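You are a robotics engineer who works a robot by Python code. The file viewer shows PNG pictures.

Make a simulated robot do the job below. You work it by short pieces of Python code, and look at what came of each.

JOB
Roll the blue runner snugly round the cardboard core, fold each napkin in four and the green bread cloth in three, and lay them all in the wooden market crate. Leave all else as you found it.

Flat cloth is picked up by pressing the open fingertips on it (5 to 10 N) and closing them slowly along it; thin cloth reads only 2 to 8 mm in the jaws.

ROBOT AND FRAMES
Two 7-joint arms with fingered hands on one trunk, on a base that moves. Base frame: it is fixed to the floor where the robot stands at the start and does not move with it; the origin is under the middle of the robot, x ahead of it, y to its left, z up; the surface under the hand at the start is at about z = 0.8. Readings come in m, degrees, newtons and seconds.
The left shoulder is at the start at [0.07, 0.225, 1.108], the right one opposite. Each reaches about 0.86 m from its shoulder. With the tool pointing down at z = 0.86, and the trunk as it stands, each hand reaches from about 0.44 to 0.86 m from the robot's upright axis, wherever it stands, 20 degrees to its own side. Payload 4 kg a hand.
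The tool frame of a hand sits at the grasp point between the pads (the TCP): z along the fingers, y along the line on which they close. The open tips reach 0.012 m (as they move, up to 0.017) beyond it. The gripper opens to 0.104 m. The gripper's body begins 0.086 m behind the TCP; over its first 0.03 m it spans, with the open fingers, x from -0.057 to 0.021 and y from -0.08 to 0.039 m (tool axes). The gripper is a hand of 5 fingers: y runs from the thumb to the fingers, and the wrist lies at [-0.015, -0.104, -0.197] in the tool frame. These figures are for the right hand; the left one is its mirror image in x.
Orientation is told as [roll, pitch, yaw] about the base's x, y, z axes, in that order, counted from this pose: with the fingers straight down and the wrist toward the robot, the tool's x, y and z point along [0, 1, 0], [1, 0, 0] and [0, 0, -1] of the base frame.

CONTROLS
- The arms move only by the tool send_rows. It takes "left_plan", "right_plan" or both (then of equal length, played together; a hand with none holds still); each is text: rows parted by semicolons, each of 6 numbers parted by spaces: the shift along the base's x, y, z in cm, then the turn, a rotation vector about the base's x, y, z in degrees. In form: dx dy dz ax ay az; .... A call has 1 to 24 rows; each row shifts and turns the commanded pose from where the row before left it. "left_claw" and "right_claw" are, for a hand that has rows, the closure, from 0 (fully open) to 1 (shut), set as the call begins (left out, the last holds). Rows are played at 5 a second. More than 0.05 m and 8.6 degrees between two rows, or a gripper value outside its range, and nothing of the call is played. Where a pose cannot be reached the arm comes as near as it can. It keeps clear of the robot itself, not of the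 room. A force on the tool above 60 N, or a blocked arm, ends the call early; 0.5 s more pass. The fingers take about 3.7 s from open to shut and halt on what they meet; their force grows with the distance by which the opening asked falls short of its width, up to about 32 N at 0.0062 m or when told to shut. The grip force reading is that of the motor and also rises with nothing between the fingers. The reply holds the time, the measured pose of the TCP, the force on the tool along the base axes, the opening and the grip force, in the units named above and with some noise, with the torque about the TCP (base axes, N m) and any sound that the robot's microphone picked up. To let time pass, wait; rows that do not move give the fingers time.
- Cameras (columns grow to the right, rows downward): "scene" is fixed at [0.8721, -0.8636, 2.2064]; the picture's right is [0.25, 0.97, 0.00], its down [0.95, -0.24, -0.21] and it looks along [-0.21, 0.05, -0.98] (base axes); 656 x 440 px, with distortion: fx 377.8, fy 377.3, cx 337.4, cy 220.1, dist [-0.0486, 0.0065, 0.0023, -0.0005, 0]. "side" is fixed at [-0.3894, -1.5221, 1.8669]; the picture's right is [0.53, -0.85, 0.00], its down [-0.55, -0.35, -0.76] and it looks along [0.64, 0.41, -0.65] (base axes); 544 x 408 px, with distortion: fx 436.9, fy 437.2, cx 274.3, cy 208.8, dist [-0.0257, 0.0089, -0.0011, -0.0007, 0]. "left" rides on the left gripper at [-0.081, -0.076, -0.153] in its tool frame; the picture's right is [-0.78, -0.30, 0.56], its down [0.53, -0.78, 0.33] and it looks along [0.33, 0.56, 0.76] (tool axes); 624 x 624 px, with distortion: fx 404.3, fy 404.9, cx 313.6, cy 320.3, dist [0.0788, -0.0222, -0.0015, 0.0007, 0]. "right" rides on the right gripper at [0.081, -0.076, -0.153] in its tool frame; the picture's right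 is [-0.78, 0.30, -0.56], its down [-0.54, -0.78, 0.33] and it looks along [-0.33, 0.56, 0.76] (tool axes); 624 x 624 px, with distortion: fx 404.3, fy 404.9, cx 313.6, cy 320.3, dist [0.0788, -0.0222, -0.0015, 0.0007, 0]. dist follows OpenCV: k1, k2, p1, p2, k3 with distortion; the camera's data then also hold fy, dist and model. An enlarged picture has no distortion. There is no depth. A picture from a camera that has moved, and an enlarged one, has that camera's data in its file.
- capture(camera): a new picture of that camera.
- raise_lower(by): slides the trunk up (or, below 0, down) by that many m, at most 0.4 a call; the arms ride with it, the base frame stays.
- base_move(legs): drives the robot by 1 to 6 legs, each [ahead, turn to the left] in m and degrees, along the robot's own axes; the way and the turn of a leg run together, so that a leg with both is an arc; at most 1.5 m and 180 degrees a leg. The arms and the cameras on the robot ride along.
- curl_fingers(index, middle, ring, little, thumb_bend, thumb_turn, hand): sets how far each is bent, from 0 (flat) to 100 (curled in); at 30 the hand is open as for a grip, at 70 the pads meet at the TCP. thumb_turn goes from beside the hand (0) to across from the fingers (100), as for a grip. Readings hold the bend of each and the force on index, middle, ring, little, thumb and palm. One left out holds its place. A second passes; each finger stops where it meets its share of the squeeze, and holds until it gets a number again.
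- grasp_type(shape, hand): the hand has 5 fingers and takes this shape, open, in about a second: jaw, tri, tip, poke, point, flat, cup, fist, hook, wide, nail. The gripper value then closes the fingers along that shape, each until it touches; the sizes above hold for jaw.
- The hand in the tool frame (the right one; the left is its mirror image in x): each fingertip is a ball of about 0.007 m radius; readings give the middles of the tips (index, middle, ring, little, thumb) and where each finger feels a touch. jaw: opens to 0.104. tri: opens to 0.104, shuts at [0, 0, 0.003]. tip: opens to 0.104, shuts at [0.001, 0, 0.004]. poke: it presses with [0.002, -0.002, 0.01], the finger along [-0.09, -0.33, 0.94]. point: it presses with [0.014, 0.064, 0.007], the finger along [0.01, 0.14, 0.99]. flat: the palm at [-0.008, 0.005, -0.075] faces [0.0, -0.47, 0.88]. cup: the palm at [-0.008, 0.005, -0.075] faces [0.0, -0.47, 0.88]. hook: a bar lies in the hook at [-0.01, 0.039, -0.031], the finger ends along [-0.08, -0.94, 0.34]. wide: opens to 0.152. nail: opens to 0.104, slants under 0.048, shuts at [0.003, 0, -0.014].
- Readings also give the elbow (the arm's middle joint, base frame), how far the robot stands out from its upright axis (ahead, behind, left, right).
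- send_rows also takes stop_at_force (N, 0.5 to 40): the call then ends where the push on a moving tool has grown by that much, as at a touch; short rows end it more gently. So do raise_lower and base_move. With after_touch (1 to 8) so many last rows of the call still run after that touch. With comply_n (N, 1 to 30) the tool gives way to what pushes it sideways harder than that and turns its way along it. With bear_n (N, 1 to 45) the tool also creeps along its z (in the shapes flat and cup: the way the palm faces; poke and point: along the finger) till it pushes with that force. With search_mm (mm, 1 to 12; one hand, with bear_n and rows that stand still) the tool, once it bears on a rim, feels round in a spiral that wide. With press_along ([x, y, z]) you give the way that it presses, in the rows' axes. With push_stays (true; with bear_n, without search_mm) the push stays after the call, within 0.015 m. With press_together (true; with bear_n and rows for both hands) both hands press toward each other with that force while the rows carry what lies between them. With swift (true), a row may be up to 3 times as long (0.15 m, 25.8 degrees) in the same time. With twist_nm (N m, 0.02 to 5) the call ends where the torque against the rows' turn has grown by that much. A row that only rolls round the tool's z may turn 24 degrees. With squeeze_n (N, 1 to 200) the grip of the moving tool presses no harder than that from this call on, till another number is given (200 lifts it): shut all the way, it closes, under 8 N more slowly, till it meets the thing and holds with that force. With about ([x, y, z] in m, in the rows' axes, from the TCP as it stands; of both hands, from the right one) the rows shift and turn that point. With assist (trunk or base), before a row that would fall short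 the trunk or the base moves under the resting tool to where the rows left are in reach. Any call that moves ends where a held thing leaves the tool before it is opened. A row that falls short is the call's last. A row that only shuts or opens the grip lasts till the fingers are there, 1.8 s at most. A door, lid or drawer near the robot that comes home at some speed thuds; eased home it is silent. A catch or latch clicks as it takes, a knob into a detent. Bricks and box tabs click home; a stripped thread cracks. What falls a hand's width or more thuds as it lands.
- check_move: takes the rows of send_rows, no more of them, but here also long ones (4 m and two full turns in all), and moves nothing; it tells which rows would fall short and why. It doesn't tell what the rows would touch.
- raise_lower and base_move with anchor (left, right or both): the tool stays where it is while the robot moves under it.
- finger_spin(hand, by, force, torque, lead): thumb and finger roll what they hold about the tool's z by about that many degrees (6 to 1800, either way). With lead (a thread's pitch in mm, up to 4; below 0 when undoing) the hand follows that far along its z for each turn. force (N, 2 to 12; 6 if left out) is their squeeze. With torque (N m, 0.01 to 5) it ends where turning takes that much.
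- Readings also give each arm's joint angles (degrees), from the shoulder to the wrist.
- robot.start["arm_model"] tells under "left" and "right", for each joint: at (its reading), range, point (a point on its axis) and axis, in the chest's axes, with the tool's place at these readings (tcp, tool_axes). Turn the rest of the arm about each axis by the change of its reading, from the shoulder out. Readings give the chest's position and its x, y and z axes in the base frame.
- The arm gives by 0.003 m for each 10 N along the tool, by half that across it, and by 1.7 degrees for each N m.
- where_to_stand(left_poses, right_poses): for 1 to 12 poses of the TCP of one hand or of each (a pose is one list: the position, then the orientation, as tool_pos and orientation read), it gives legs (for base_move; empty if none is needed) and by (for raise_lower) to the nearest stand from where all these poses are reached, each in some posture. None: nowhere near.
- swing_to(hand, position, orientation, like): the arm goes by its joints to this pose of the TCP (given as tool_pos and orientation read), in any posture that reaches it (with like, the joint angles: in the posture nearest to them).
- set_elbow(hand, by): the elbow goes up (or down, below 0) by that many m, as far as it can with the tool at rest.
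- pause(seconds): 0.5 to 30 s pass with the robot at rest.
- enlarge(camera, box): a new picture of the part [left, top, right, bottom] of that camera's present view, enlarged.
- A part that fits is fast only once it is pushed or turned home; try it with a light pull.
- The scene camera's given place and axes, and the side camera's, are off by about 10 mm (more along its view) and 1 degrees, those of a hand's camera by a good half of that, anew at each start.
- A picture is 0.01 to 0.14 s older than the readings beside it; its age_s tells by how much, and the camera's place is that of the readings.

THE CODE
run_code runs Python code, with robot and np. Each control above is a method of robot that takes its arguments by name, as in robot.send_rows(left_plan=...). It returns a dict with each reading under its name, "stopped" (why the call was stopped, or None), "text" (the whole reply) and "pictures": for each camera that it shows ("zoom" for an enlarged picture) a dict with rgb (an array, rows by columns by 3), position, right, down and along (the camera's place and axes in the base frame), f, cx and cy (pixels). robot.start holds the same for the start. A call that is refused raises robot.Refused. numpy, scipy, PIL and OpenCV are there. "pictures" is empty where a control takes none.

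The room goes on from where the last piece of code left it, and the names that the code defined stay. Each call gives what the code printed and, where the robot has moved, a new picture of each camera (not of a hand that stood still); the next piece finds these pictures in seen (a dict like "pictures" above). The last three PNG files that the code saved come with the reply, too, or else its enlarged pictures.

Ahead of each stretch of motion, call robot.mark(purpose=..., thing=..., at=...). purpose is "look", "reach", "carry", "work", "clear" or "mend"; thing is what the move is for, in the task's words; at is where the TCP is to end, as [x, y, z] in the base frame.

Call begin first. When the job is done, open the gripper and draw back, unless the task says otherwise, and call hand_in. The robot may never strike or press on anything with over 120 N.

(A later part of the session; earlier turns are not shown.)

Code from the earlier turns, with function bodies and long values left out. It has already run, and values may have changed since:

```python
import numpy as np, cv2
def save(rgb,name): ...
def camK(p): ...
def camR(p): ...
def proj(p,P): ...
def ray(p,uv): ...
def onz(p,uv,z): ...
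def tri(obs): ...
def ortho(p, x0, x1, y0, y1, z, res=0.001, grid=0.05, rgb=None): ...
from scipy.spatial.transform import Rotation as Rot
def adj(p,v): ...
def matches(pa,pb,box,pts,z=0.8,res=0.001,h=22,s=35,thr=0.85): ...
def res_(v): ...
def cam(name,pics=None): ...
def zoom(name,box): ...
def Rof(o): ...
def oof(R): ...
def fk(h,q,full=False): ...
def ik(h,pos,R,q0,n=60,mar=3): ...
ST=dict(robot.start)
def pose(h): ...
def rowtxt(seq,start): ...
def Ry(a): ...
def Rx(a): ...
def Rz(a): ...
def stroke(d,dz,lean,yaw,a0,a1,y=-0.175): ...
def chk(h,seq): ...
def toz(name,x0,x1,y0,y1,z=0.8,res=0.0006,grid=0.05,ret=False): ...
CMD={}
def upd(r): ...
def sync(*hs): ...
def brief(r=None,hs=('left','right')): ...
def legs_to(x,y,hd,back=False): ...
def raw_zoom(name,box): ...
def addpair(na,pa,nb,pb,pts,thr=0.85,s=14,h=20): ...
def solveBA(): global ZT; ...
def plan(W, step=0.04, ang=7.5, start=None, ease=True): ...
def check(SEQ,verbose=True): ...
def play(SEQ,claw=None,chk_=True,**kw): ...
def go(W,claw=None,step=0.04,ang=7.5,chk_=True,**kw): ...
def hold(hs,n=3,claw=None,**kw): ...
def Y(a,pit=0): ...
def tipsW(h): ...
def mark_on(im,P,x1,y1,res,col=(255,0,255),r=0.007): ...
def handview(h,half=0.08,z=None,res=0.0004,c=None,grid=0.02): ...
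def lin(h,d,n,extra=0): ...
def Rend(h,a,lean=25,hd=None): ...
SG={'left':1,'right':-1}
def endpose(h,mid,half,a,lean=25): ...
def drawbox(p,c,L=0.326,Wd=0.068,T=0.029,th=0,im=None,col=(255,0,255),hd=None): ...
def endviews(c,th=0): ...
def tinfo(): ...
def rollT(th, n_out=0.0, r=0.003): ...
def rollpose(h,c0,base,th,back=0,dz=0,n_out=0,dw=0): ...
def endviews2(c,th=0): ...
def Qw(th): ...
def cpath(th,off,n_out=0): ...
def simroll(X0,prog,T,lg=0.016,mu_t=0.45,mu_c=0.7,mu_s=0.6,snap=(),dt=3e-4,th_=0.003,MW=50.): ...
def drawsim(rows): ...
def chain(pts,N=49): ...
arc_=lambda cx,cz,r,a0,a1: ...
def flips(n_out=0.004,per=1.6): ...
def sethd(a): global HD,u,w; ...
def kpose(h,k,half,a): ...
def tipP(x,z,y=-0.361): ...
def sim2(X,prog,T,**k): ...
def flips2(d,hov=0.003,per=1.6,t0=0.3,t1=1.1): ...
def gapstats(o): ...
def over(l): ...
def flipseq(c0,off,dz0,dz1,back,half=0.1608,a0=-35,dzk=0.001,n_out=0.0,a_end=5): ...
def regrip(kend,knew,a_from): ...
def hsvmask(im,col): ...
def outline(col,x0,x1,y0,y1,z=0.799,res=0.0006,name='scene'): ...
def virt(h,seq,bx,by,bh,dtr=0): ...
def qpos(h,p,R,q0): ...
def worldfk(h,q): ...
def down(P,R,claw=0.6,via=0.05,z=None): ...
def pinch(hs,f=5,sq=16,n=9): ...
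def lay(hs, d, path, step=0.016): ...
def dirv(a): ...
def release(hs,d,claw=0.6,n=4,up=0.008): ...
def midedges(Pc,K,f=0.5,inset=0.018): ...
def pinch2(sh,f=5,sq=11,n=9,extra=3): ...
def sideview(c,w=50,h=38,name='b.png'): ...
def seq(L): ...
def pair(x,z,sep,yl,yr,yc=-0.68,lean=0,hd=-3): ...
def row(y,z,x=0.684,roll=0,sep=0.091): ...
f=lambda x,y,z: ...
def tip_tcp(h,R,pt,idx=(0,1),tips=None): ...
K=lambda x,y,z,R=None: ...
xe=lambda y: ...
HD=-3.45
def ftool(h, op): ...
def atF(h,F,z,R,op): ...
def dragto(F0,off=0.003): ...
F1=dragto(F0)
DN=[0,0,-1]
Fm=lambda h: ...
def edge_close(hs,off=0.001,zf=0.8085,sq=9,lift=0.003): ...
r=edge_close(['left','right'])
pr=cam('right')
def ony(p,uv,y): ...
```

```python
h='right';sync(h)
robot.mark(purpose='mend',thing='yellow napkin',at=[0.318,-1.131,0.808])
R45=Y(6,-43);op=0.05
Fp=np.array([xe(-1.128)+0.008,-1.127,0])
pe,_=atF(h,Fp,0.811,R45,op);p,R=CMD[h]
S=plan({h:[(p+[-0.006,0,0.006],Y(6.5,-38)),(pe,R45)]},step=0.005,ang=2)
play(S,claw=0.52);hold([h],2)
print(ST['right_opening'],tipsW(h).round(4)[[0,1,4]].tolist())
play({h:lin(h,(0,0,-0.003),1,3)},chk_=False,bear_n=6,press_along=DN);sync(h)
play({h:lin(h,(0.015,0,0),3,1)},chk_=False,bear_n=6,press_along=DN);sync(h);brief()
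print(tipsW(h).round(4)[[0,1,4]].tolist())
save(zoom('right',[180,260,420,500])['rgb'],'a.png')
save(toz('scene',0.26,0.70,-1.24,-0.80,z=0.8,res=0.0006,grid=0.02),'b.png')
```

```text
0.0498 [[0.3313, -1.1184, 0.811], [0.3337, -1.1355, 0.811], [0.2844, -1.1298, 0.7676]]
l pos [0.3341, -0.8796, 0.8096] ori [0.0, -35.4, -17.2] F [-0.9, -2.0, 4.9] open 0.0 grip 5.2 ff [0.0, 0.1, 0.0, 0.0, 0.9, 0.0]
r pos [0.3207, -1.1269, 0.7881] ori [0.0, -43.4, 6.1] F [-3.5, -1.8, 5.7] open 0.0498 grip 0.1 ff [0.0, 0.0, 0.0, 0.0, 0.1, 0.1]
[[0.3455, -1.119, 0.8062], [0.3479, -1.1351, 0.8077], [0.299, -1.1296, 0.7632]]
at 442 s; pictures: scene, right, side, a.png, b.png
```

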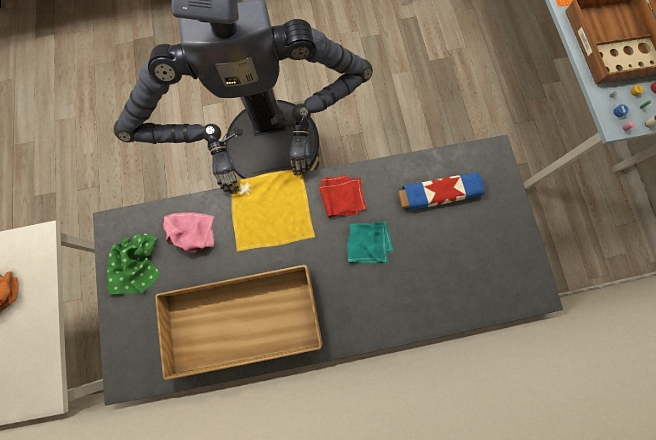

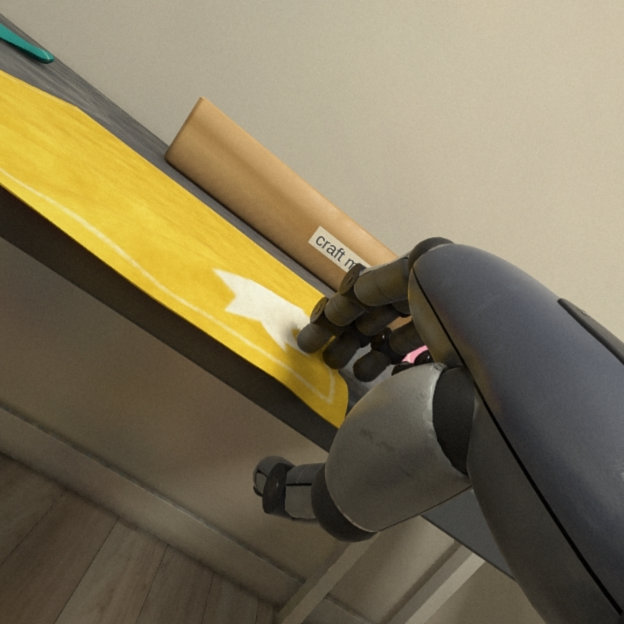

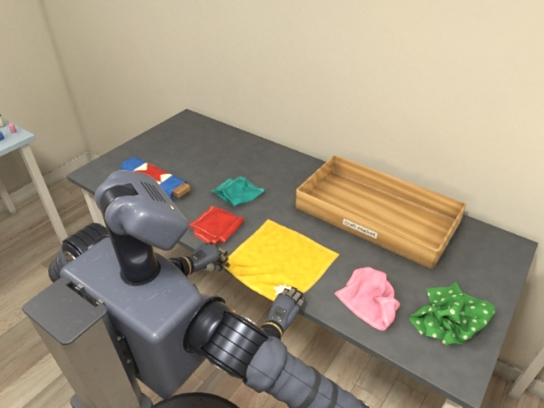

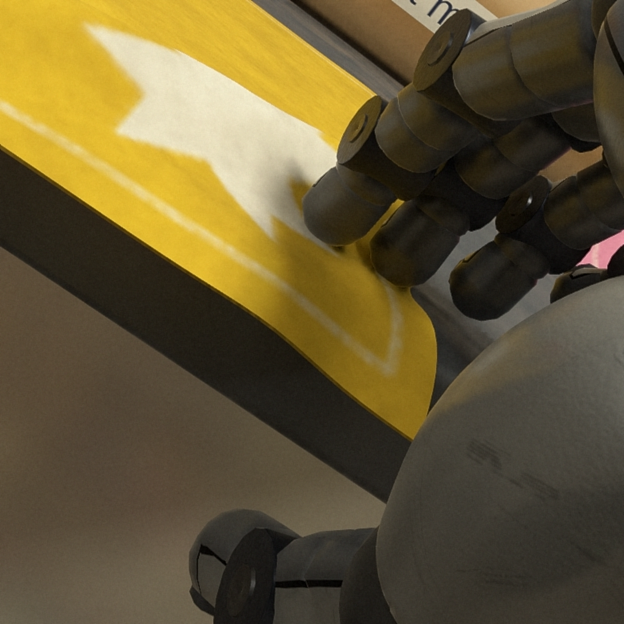

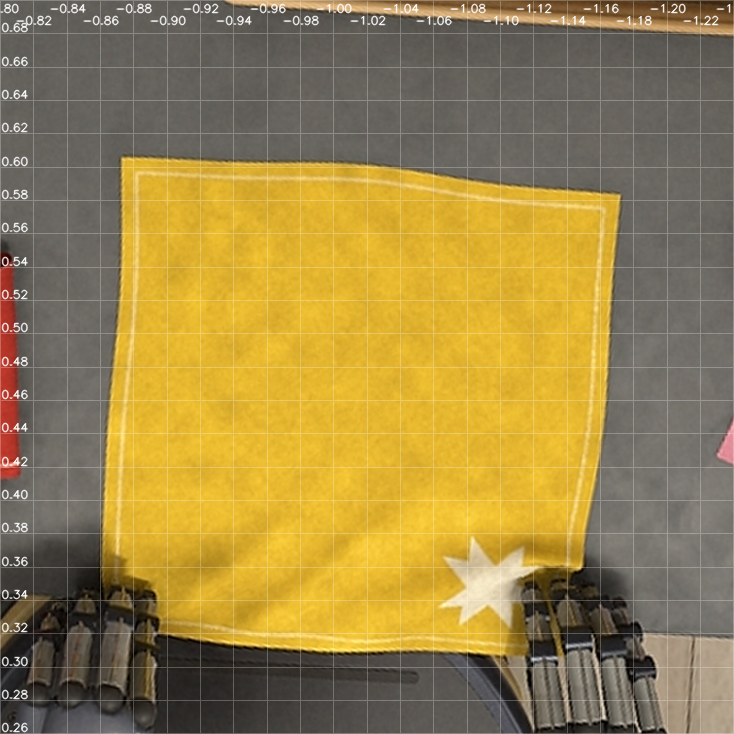

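```python
def edge_close(hs,gap=0.0105,zf=0.8112,sq=9,R_=None,dy=None):
    # the fingers skim just above the cloth while the thumb comes up along the table's face
    S={};n=int(np.ceil(max(ST[h+'_opening'] for h in hs)/0.0056));nrm=dirv(HD)
    for h in hs:
        p,R=CMD[h];o0=ST[h+'_opening'];F=Fm(h);T0=tipsW(h)[4];S[h]=[]
        if dy: F[1]+=dy.get(h,0)
        for i in range(n+4):
            o=max(0,o0-0.0056*(i+1));tt=np.array([0,-0.008-o/2,0.0035]);rel=R@(tt-ftool(h,o))
            Tz=zf+rel[2];w=np.clip((0.762-Tz)/0.018,0,1) if o0>0.07 else np.clip(1-(i+1)/2,0,1)
            w=w*w*(3-2*w)
            Fy=F[1];Tx=xe(Fy+rel[1])-gap;Tx=Tx+w*min(0,T0[0]-Tx)
            S[h].append(atF(h,[Tx-rel[0],Fy],zf-(0.001 if o==0 else 0),R,o))
    r=play(S,claw=1.0,chk_=False,squeeze_n=sq)
    for h in hs: print(h,'open',ST[h+'_opening'],'grip',ST[h+'_grip_force'],'F',ST[h+'_ft_force'],'tips',[ST[h+'_fingertips'][i] for i in (0,1,4)],ST[h+'_finger forces'])
    return r
r=edge_close(['right'],dy={'right':0.002})
print(ST['left_fingertips'],ST['left_finger forces'],ST['left_grip_force'])
save(np.hstack([zoom('left',[230,300,430,500])['rgb'],zoom('right',[200,300,400,500])['rgb']]),'a.png')
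```

```text
right open 0.0 grip 8.6 F [0.2, -1.1, 5.0] tips [[0.0069, 0.0058, 0.0049], [-0.0112, 0.0031, 0.0059], [0.0001, -0.0083, 0.0044]] [0.1, 0.0, 0.1, 0.0, 0.0, 0.0]
[[-0.0058, 0.0056, 0.0057], [0.0106, 0.0052, 0.0034], [0.0284, -0.0008, 0.0001], [0.0437, 0.0011, -0.0118], [-0.0004, -0.0083, 0.0034]] [0.0, 0.0, 0.1, 0.1, 0.8, 0.0] 4.7
at 445 s; pictures: scene, right, side, a.png
```

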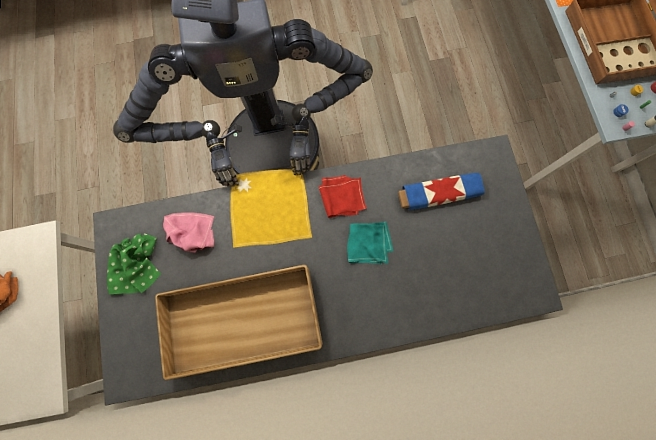

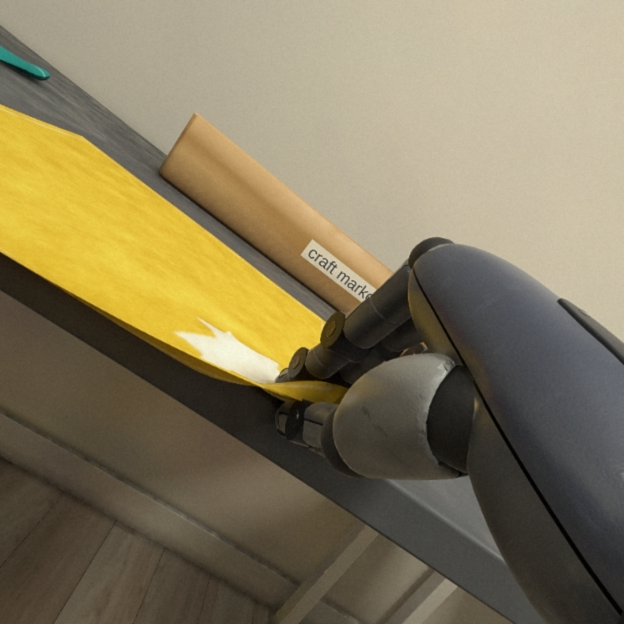

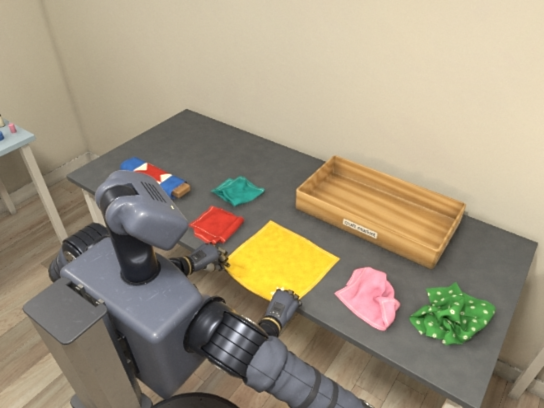

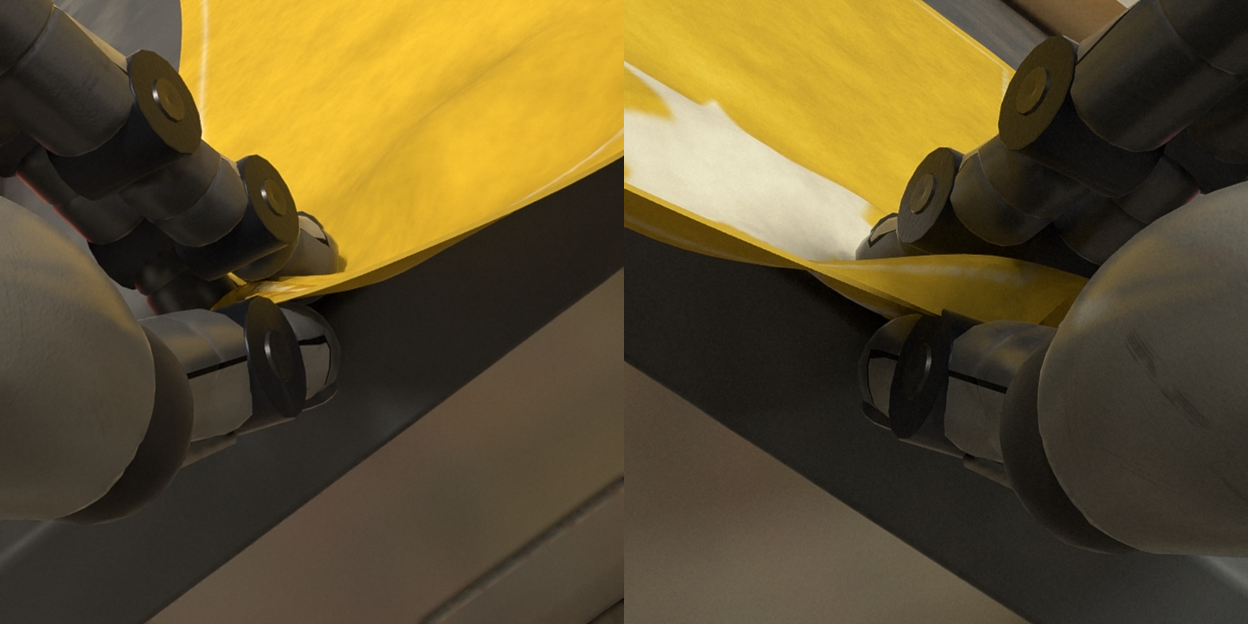

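```python
PY,KY=outline('yellow',0.345,0.70,-1.24,-0.82)
sync()
def arc_fold(G,T,yaw0,yaw1,p0,p1,ths=(25,55,90,125,152,170),shr=(0.97,0.94,0.92,0.94,0.975,0.995),zt=0.806,zend=0.816,R0s=None):
    # G,T: {hand: start and end of the pinch point}; returns waypoints on a slightly flattened half circle
    W={}
    for h in G:
        c=(G[h]+T[h])/2;u=(T[h]-G[h])[:2];r=np.linalg.norm(u)/2;u=u/(2*r);W[h]=[]
        for th,k in zip(ths,shr):
            f=th/180;t=np.radians(th)
            R=Y(yaw0[h]+(yaw1[h]-yaw0[h])*f,p0[h]+(p1-p0[h])*min(1,f*1.06))
            W[h].append((np.r_[c[:2]-u*r*k*np.cos(t),max(zend,zt+r*k*np.sin(t))]-R@np.array([0,-0.002,0.004]),R))
    return W
pin=lambda h:pose(h)[0]+pose(h)[1]@np.array([0,-0.002,0.004])
G={h:pin(h) for h in SG};print(G)
dd=np.r_[(KY['FL']-KY['FR'])[:2],0];e=dd/np.linalg.norm(dd);d=np.array([e[1],-e[0],0]);print(np.degrees(np.arctan2(d[1],d[0])))
sep=np.linalg.norm((G['left']-G['right'])[:2]);mid=np.r_[(KY['FL']+KY['FR'])/2,0]
T={'left':mid+e*sep/2-d*0.017,'right':mid-e*sep/2-d*0.031};print(T,sep)
hd=np.degrees(np.arctan2(d[1],d[0]))
WY=arc_fold(G,T,{'left':-17,'right':6},{'left':hd-12,'right':hd+10},{'left':-35,'right':-43},15)
print(check(plan(WY)))
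robot.mark(purpose='work',thing='yellow napkin',at=WY['left'][-1][0].tolist())
r=go({h:[(CMD[h][0]+[-0.002,0,0.012],CMD[h][1])]+WY[h][:3] for h in SG},step=0.018,ang=5);brief(r)
sideview([0.45,-1.0,0.85],75,55)
save(toz('scene',0.26,0.70,-1.24,-0.80,z=0.8,res=0.0006,grid=0.02),'a.png')
```

```text
yellow angle -6.5 size 0.260 x 0.298 area 0.0704 {'NL': [0.357, -0.862], 'NR': [0.345, -1.147], 'FL': [0.603, -0.885], 'FR': [0.564, -1.181]}
{'left': array([ 0.33474878, -0.87980083,  0.80517973]), 'right': array([ 0.31856682, -1.12377642,  0.80511282])}
-7.411492859178873
{'left': array([ 0.58251236, -0.90957268,  0.        ]), 'right': array([ 0.53708867, -1.15023558,  0.        ])} 0.24451164756353844
CHECK 10 rows: ['left hand would fall short: row 2 (row 2: joint 4 at its end (1 is at the shoulder); short by 0.01 m and 1.0 degrees; another posture of the arm reaches the last pose; with assist the robot looks for a place from which the rows are in reach)']
False
CHECK 12 rows: ['left hand would fall short: row 4 (row 4: joint 4 at its end (1 is at the shoulder); short by 0.017 m and 3.0 degrees; another posture of the arm reaches the last pose; with assist the robot looks for a place from which the rows are in reach)', 'right hand would fall short: row 5 (row 5: joint 4 at its end (1 is at the shoulder); short by 0.008 m and 1.0 degrees; another posture of the arm reaches the last pose; with assist the robot looks for a place from which the rows are in reach)']
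Traceback (most recent call last):
  File "code134", line 22, in <module>
    r=go({h:[(CMD[h][0]+[-0.002,0,0.012],CMD[h][1])]+WY[h][:3] for h in SG},step=0.018,ang=5);brief(r)
  File "code12", line 41, in go
    def go(W,claw=None,step=0.04,ang=7.5,chk_=True,**kw): return play(plan(W,step,ang),claw,chk_,**kw)
                                                                 ~~~~^^^^^^^^^^^^^^^^^^^^^^^^^^^^^^^^^
  File "code12", line 28, in play
    if chk_ and not check(SEQ): raise RuntimeError('out of reach')
                                ^^^^^^^^^^^^^^^^^^^^^^^^^^^^^^^^^^
RuntimeError: out of reach
at 445 s; pictures: scene, side, 1104_zoom.png
```

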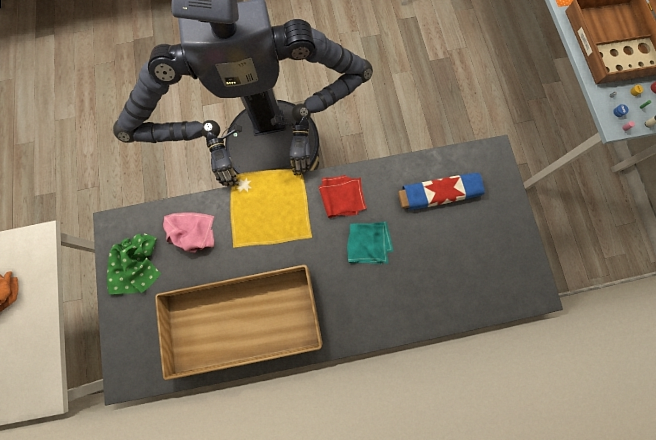

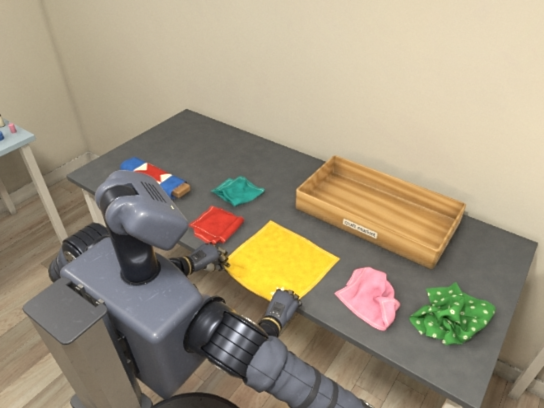

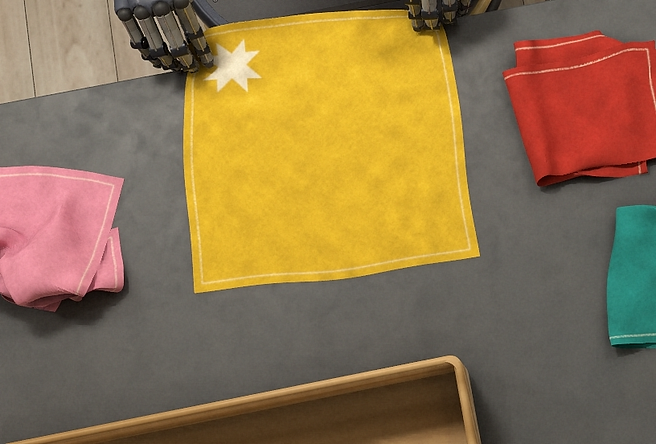

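```python
def arc2(G,T,yaw0,yaw1,p0,pts,zt=0.806):
    # pts: (share of the way, height as a share of half the way or absolute z, pitch or None)
    W={}
    for h in G:
        r=np.linalg.norm((T[h]-G[h])[:2])/2;W[h]=[]
        for f,k,pt in pts:
            R=Y(yaw0[h]+(yaw1[h]-yaw0[h])*min(1,f*1.5),pt if pt>-90 else p0[h]+(pt+100))
            W[h].append((np.r_[(G[h]+(T[h]-G[h])*f)[:2],k if k>0.79 and k<0.85 and f>0.9 else zt+r*k]-R@np.array([0,-0.002,0.004]),R))
    return W
y0={'left':-17,'right':6};y1={'left':hd-12,'right':hd+10};p0={'left':-35,'right':-43}
for pts in ([(0.02,0.1,-97),(0.16,0.42,-18),(0.33,0.74,-3),(0.5,0.91,3)],[(0.03,0.1,-95),(0.19,0.40,-14),(0.35,0.72,0),(0.5,0.90,4)]):
    WY=arc2(G,T,y0,y1,p0,pts);S=plan(WY,0.018,6);ok=check(S);print(ok)
    if ok: break
if ok:
    r=play(S);brief(r)
    sideview([0.45,-1.0,0.85],75,55)
    save(toz('scene',0.26,0.70,-1.24,-0.80,z=0.8,res=0.0006,grid=0.02),'a.png')
```

```text
True
l pos [0.4607, -0.8959, 0.9207] ori [0.2, 3.2, -18.6] F [-0.9, -0.9, 0.1] open 0.0 grip 9.0 ff [0.1, 0.1, 0.0, 0.0, 0.0, 0.1]
r pos [0.4302, -1.1367, 0.9087] ori [0.0, 2.9, 3.6] F [-0.6, -0.5, -0.4] open 0.0 grip 9.2 ff [0.0, 0.1, 0.0, 0.1, 0.0, 0.0]
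   left joints allow a turn about the tool's z of : [200.0, -140.0]
   right joints allow a turn about the tool's z of : [120.0, -210.0]
at 448 s; pictures: scene, right, left, side, b.png, a.png
```

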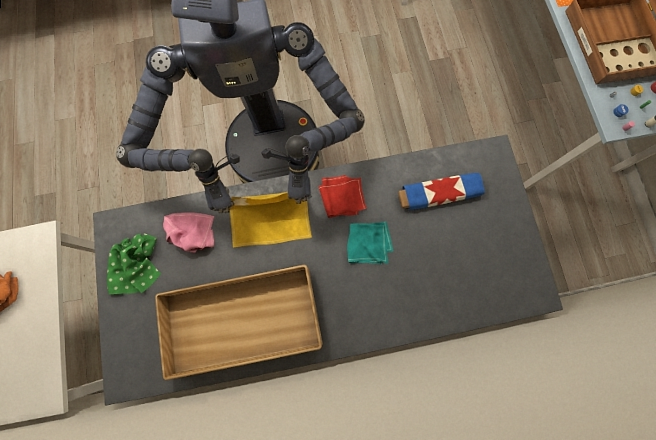

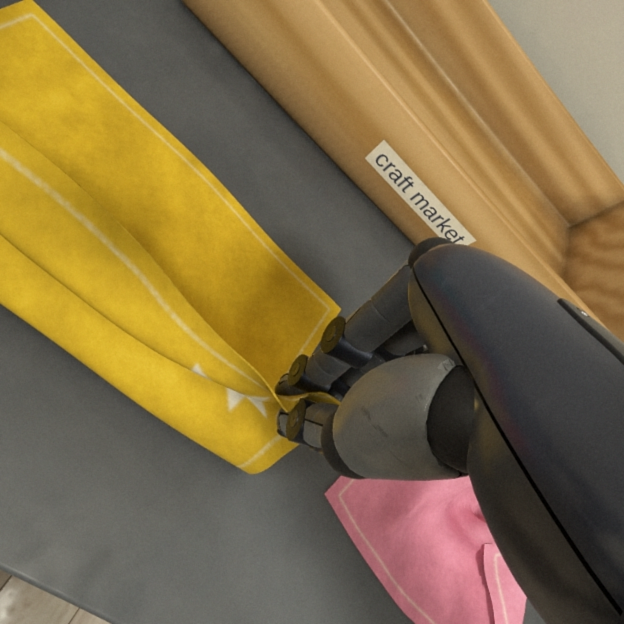

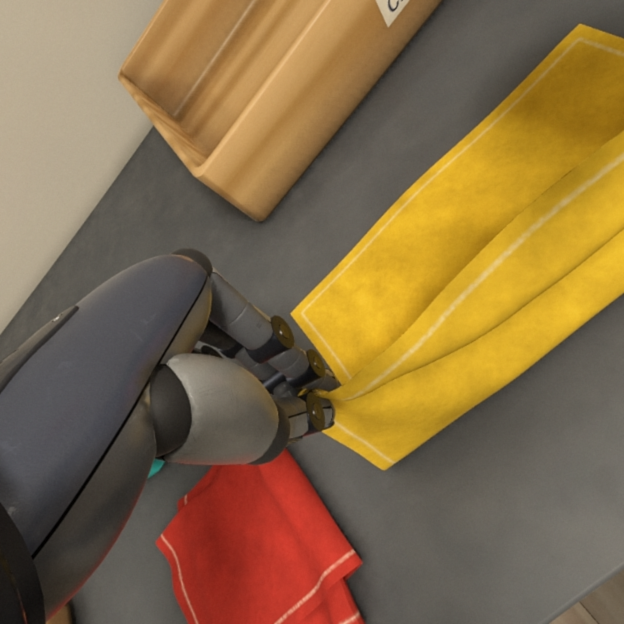

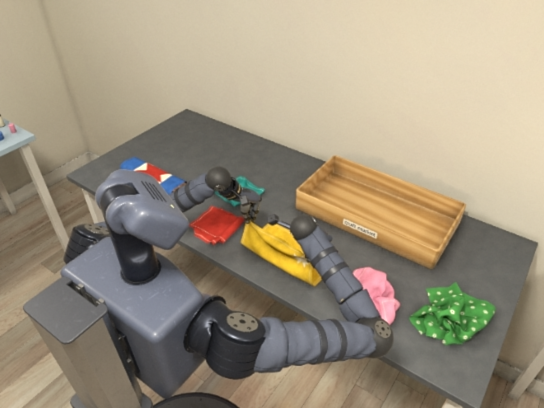

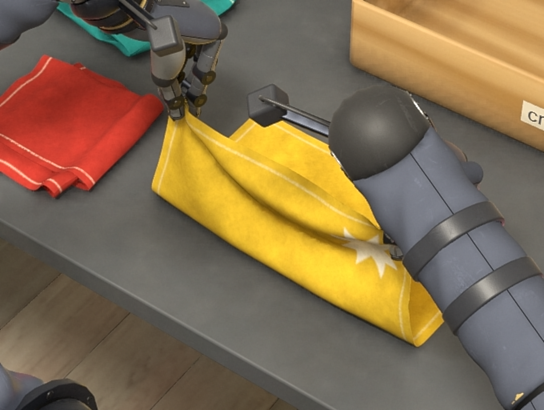

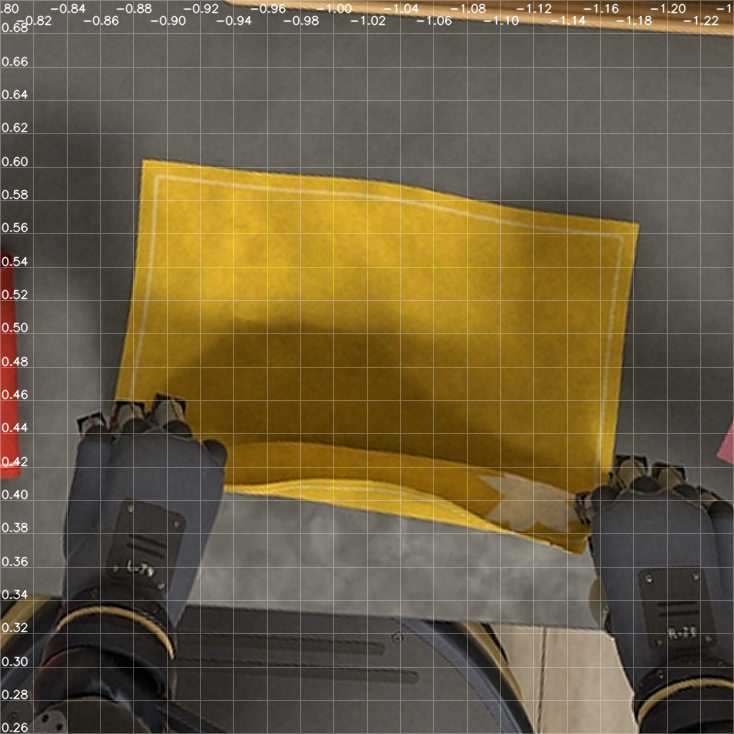

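```python
sep=0.258
T={'left':mid+e*(sep/2+0.002)-d*0.016,'right':mid-e*(sep/2-0.002)-d*0.030}
WY=arc2(G,T,y0,y1,p0,[(0.68,0.83,8),(0.86,0.5,13),(0.965,0.835,16),(1.0,0.817,17)])
for h in SG:   # take up the slack early
    for i in (0,1): WY[h][i]=(WY[h][i][0]+SG[h]*e*0.002,WY[h][i][1])
r=go(WY,step=0.016,ang=5);brief(r)
sideview([0.52,-1.03,0.82],65,48)
save(toz('scene',0.38,0.66,-1.24,-0.82,z=0.803,res=0.0005,grid=0.02),'a.png')
save(np.hstack([zoom('left',[230,300,430,500])['rgb'],zoom('right',[200,300,400,500])['rgb']]),'c.png')
```

```text
l pos [0.5868, -0.9025, 0.8167] ori [0.3, 17.3, -19.3] F [-0.1, -0.5, 0.1] open 0.0 grip 9.3 ff [0.0, 0.0, 0.1, 0.0, 0.0, 0.1]
r pos [0.5411, -1.1545, 0.8182] ori [0.2, 17.1, 2.6] F [0.6, -0.3, 0.3] open 0.0 grip 9.1 ff [0.0, 0.1, 0.0, 0.0, 0.0, 0.1]
   left joints allow a turn about the tool's z of : [50.0, -70.0]
   right joints allow a turn about the tool's z of : [80.0, -70.0]
at 454 s; pictures: scene, right, left, side, b.png, a.png, c.png
```

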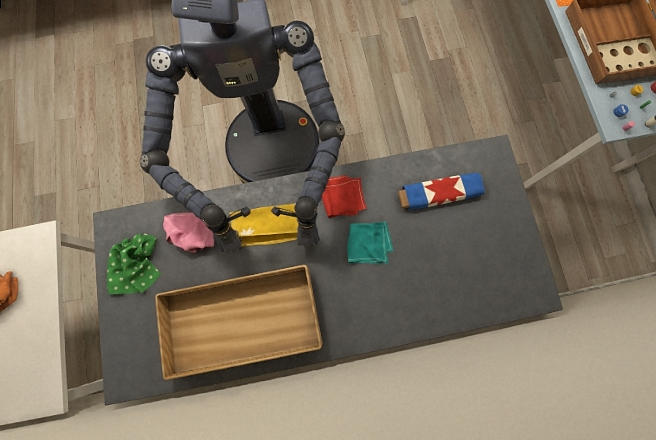

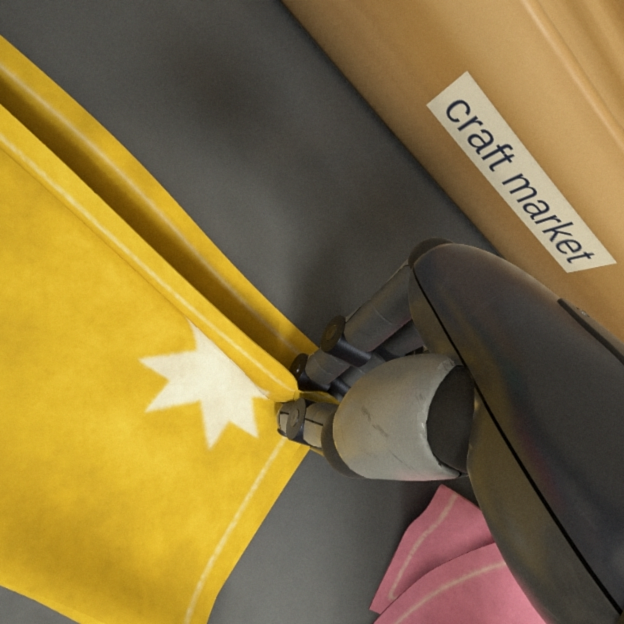

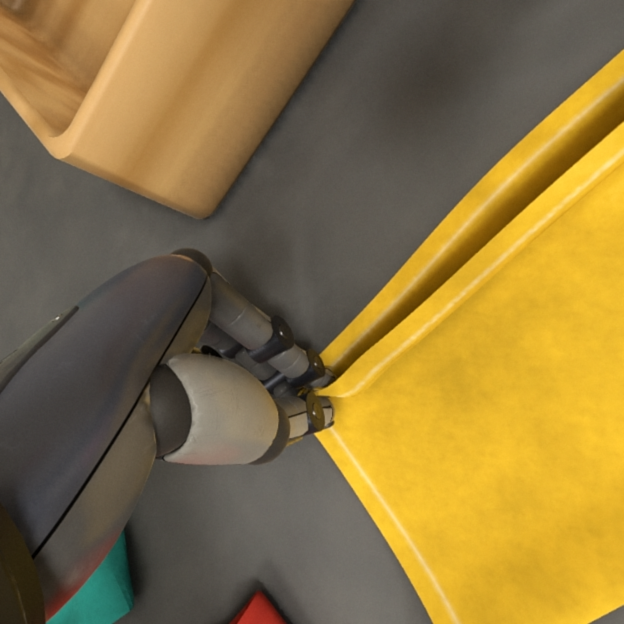

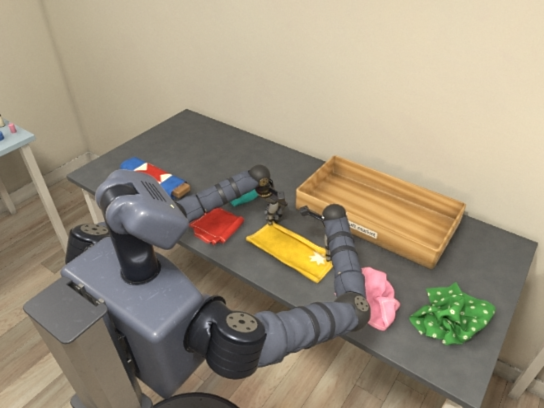

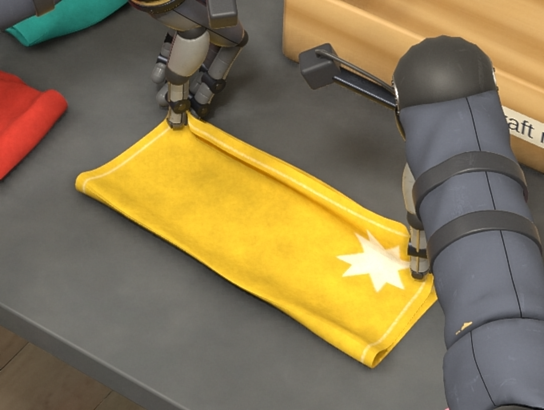

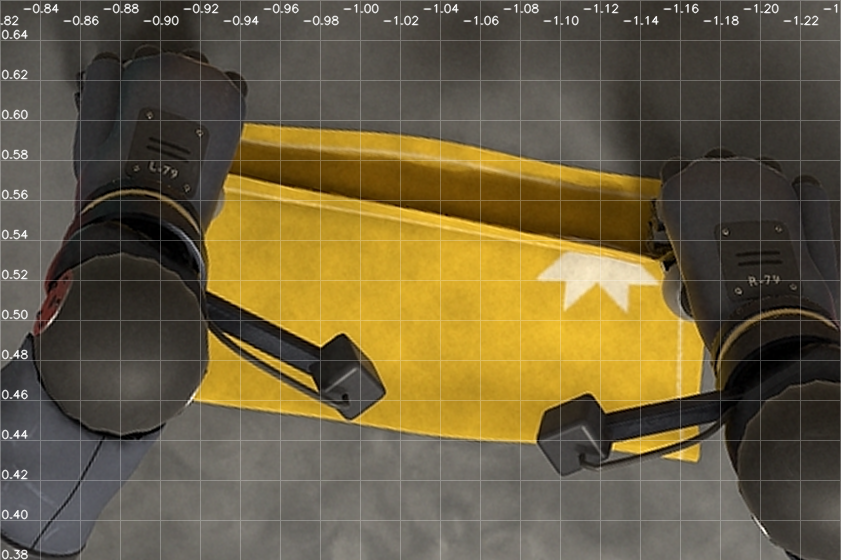

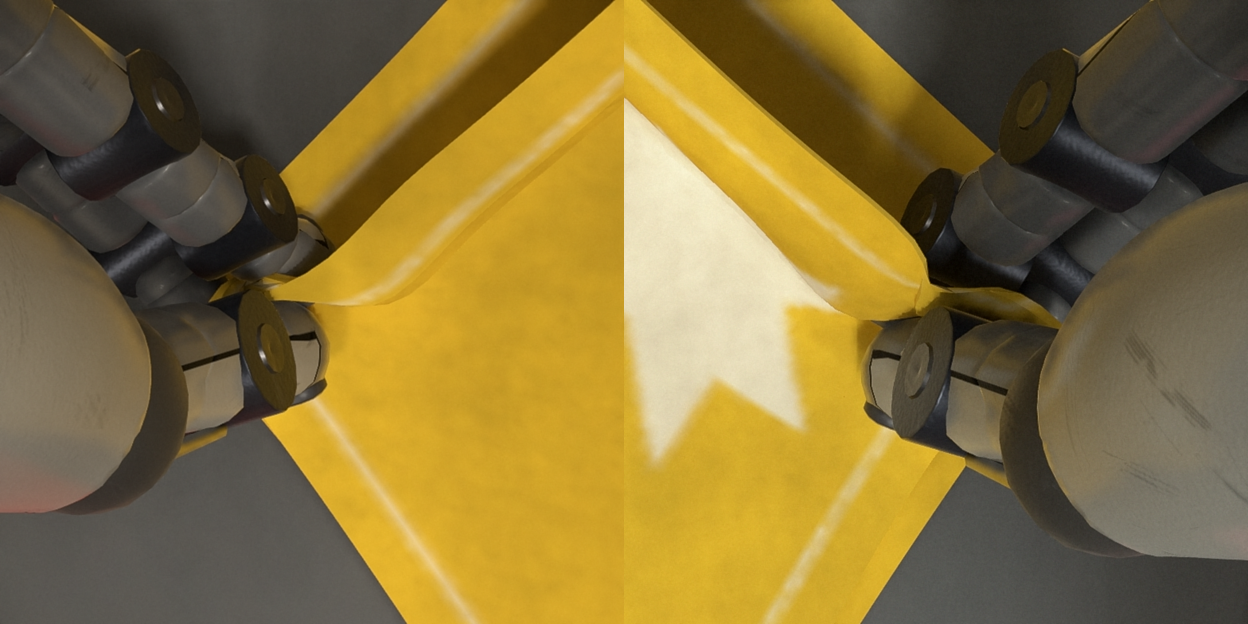

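```python
def edge_release(hs,d,adv,op=0.034,p1=4,yaw=None,zt=0.8165,n=7):
    S={}
    for h in hs:
        p,R=CMD[h];T0=p+R@np.array([0,-0.008,0.0035]);R1=Y(yaw[h],p1);S[h]=[]
        from scipy.spatial.transform import Slerp
        sl=Slerp([0,1],Rot.from_matrix([R,R1]))
        for i in range(n):
            f=(i+1)/n;o=min(op,0.0056*(i+1));Ri=sl(f).as_matrix();g=max(0,(i+0.5)/(n-0.5))
            Tt=T0+d*adv[h]*g;Tt[2]=T0[2]+(zt-T0[2])*f
            S[h].append((Tt-Ri@np.array([0,-0.008-o/2,0.0035]),Ri))
    return play(S,claw=1-op/0.103,chk_=False)
robot.mark(purpose='clear',thing='yellow napkin',at=[0.62,-0.91,0.87])
edge_release(['left','right'],d,{'left':0.018,'right':0.028},yaw=y1)
r=go({h:[(CMD[h][0]+d*0.008+[0,0,0.02],CMD[h][1]),(CMD[h][0]+SG[h]*e*0.035+[-0.02,0,0.075],Y(y1[h]-SG[h]*15,0))] for h in SG},step=0.025);brief(r)
sideview([0.52,-1.03,0.82],65,48)
save(toz('scene',0.38,0.66,-1.24,-0.82,z=0.803,res=0.0005,grid=0.02),'a.png')
```

```text
l pos [0.6049, -0.8751, 0.8906] ori [0.4, 0.0, -34.1] F [0.5, 0.6, 0.0] open 0.035 grip 0.1 ff [0.1, 0.0, 0.0, 0.0, 0.0, 0.0]
r pos [0.5602, -1.1925, 0.8916] ori [-0.1, 0.3, 17.6] F [0.8, -0.7, 0.3] open 0.035 grip 0.1 ff [0.0, 0.0, 0.0, 0.0, 0.0, 0.0]
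   left joints allow a turn about the tool's z of : [60.0, -120.0]
   right joints allow a turn about the tool's z of : [130.0, -80.0]
at 458 s; pictures: scene, right, left, side, b.png, a.png
```

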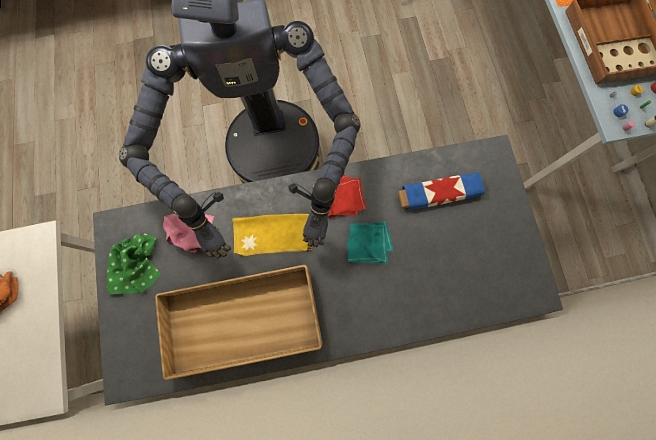

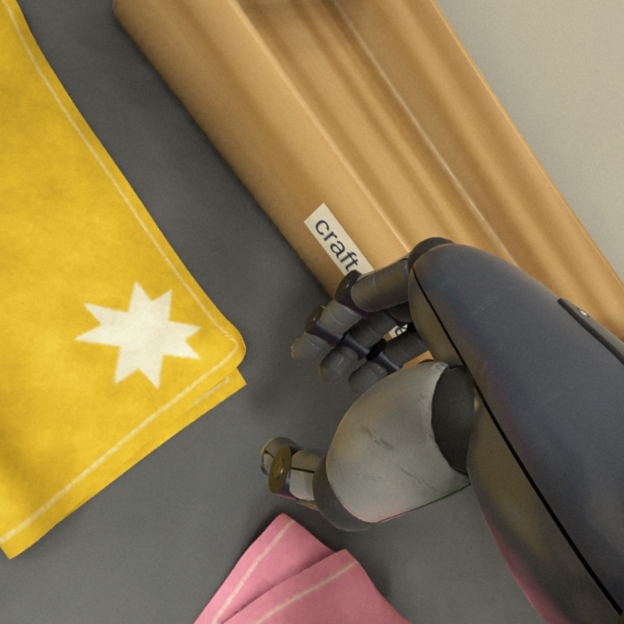

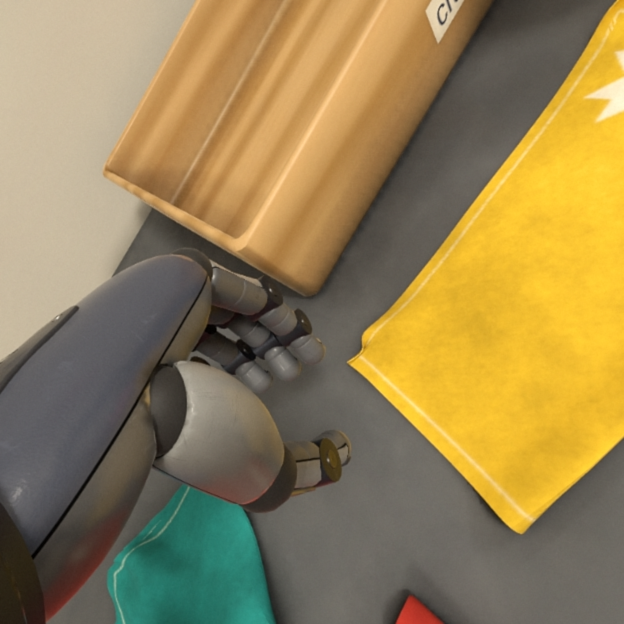

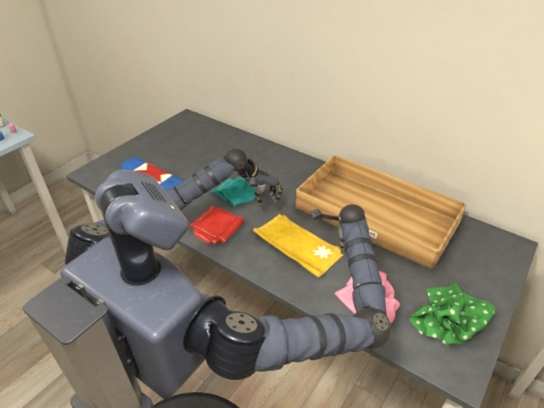

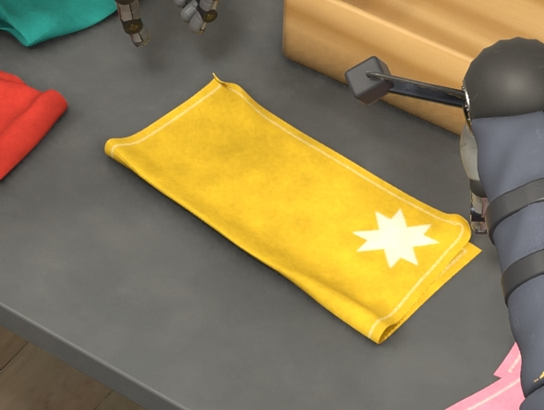

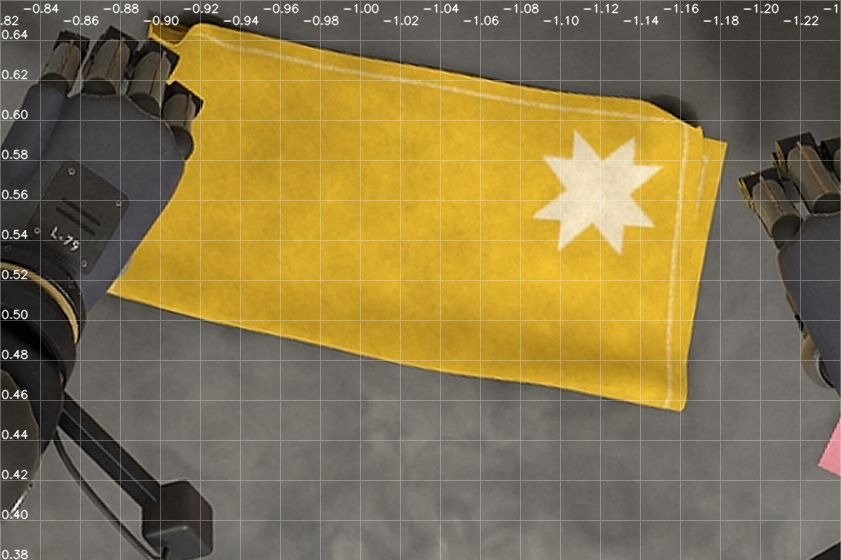

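```python
def spin_slide(h,c1,dyaw,n=16,ft=0.75,f=6):
    p,R=CMD[h];S=[]
    for t in np.linspace(0,1,n+1)[1:]:
        a=min(1,t/ft);a=a*a*(3-2*a)*0.5+a*0.5;b=t*t*(3-2*t)*0.6+t*0.4
        S.append((np.r_[p[:2]+(np.array(c1[:2])-p[:2])*(0.8*a+0.2*b),p[2]],Rz(dyaw*b)@R))
    return {h:S}
c0=np.array([0.552,-1.028,0]);c1=np.array([xe(-1.015)-0.024+0.1485,-1.022,0])
robot.mark(purpose='reach',thing='yellow napkin',at=[0.552,-1.028,0.813])
W={'right':[((0.555,-1.09,0.875),Y(58)),((0.552,-1.028,0.845),Y(79,-0.5)),((0.552,-1.028,0.818),Y(79,-0.5))],
   'left':[((0.55,-0.83,0.90),Y(-36,-5)),((0.48,-0.80,0.90),Y(-38,-12)),((0.45,-0.80,0.895),Y(-38,-16))]}
r=go(W,claw={'right':0.08,'left':0.33},step=0.03,ang=6.5)
hold(['right'],4,bear_n=6);sync('right');brief(hs=['right'])
robot.mark(purpose='work',thing='yellow napkin',at=[c1[0],c1[1],0.813])
r=play(spin_slide('right',c1,-82.5),bear_n=6);sync('right');brief(r)
sideview([0.46,-1.03,0.82],70,52)
save(toz('scene',0.26,0.70,-1.22,-0.82,z=0.802,res=0.0006,grid=0.02),'a.png')
```

```text
r pos [0.5521, -1.0269, 0.8113] ori [-0.2, -0.7, 79.0] F [-0.1, -1.9, 6.7] open 0.0937 grip 0.0 ff [0.0, 0.1, 0.1, 0.0, 0.1, 0.1]
l pos [0.449, -0.7998, 0.8926] ori [0.2, -15.6, -37.9] F [0.7, -0.5, 0.3] open 0.068 grip 0.0 ff [0.0, 0.0, 0.1, 0.1, 0.0, 0.0]
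r pos [0.4554, -1.0218, 0.8118] ori [0.0, -0.8, -3.1] F [0.5, -0.8, 6.9] open 0.0914 grip 0.1 ff [0.1, 0.1, 0.0, 0.0, 0.0, 0.0]
   right joints allow a turn about the tool's z of : [110.0, -210.0]
at 465 s; pictures: scene, right, left, side, b.png, a.png
```

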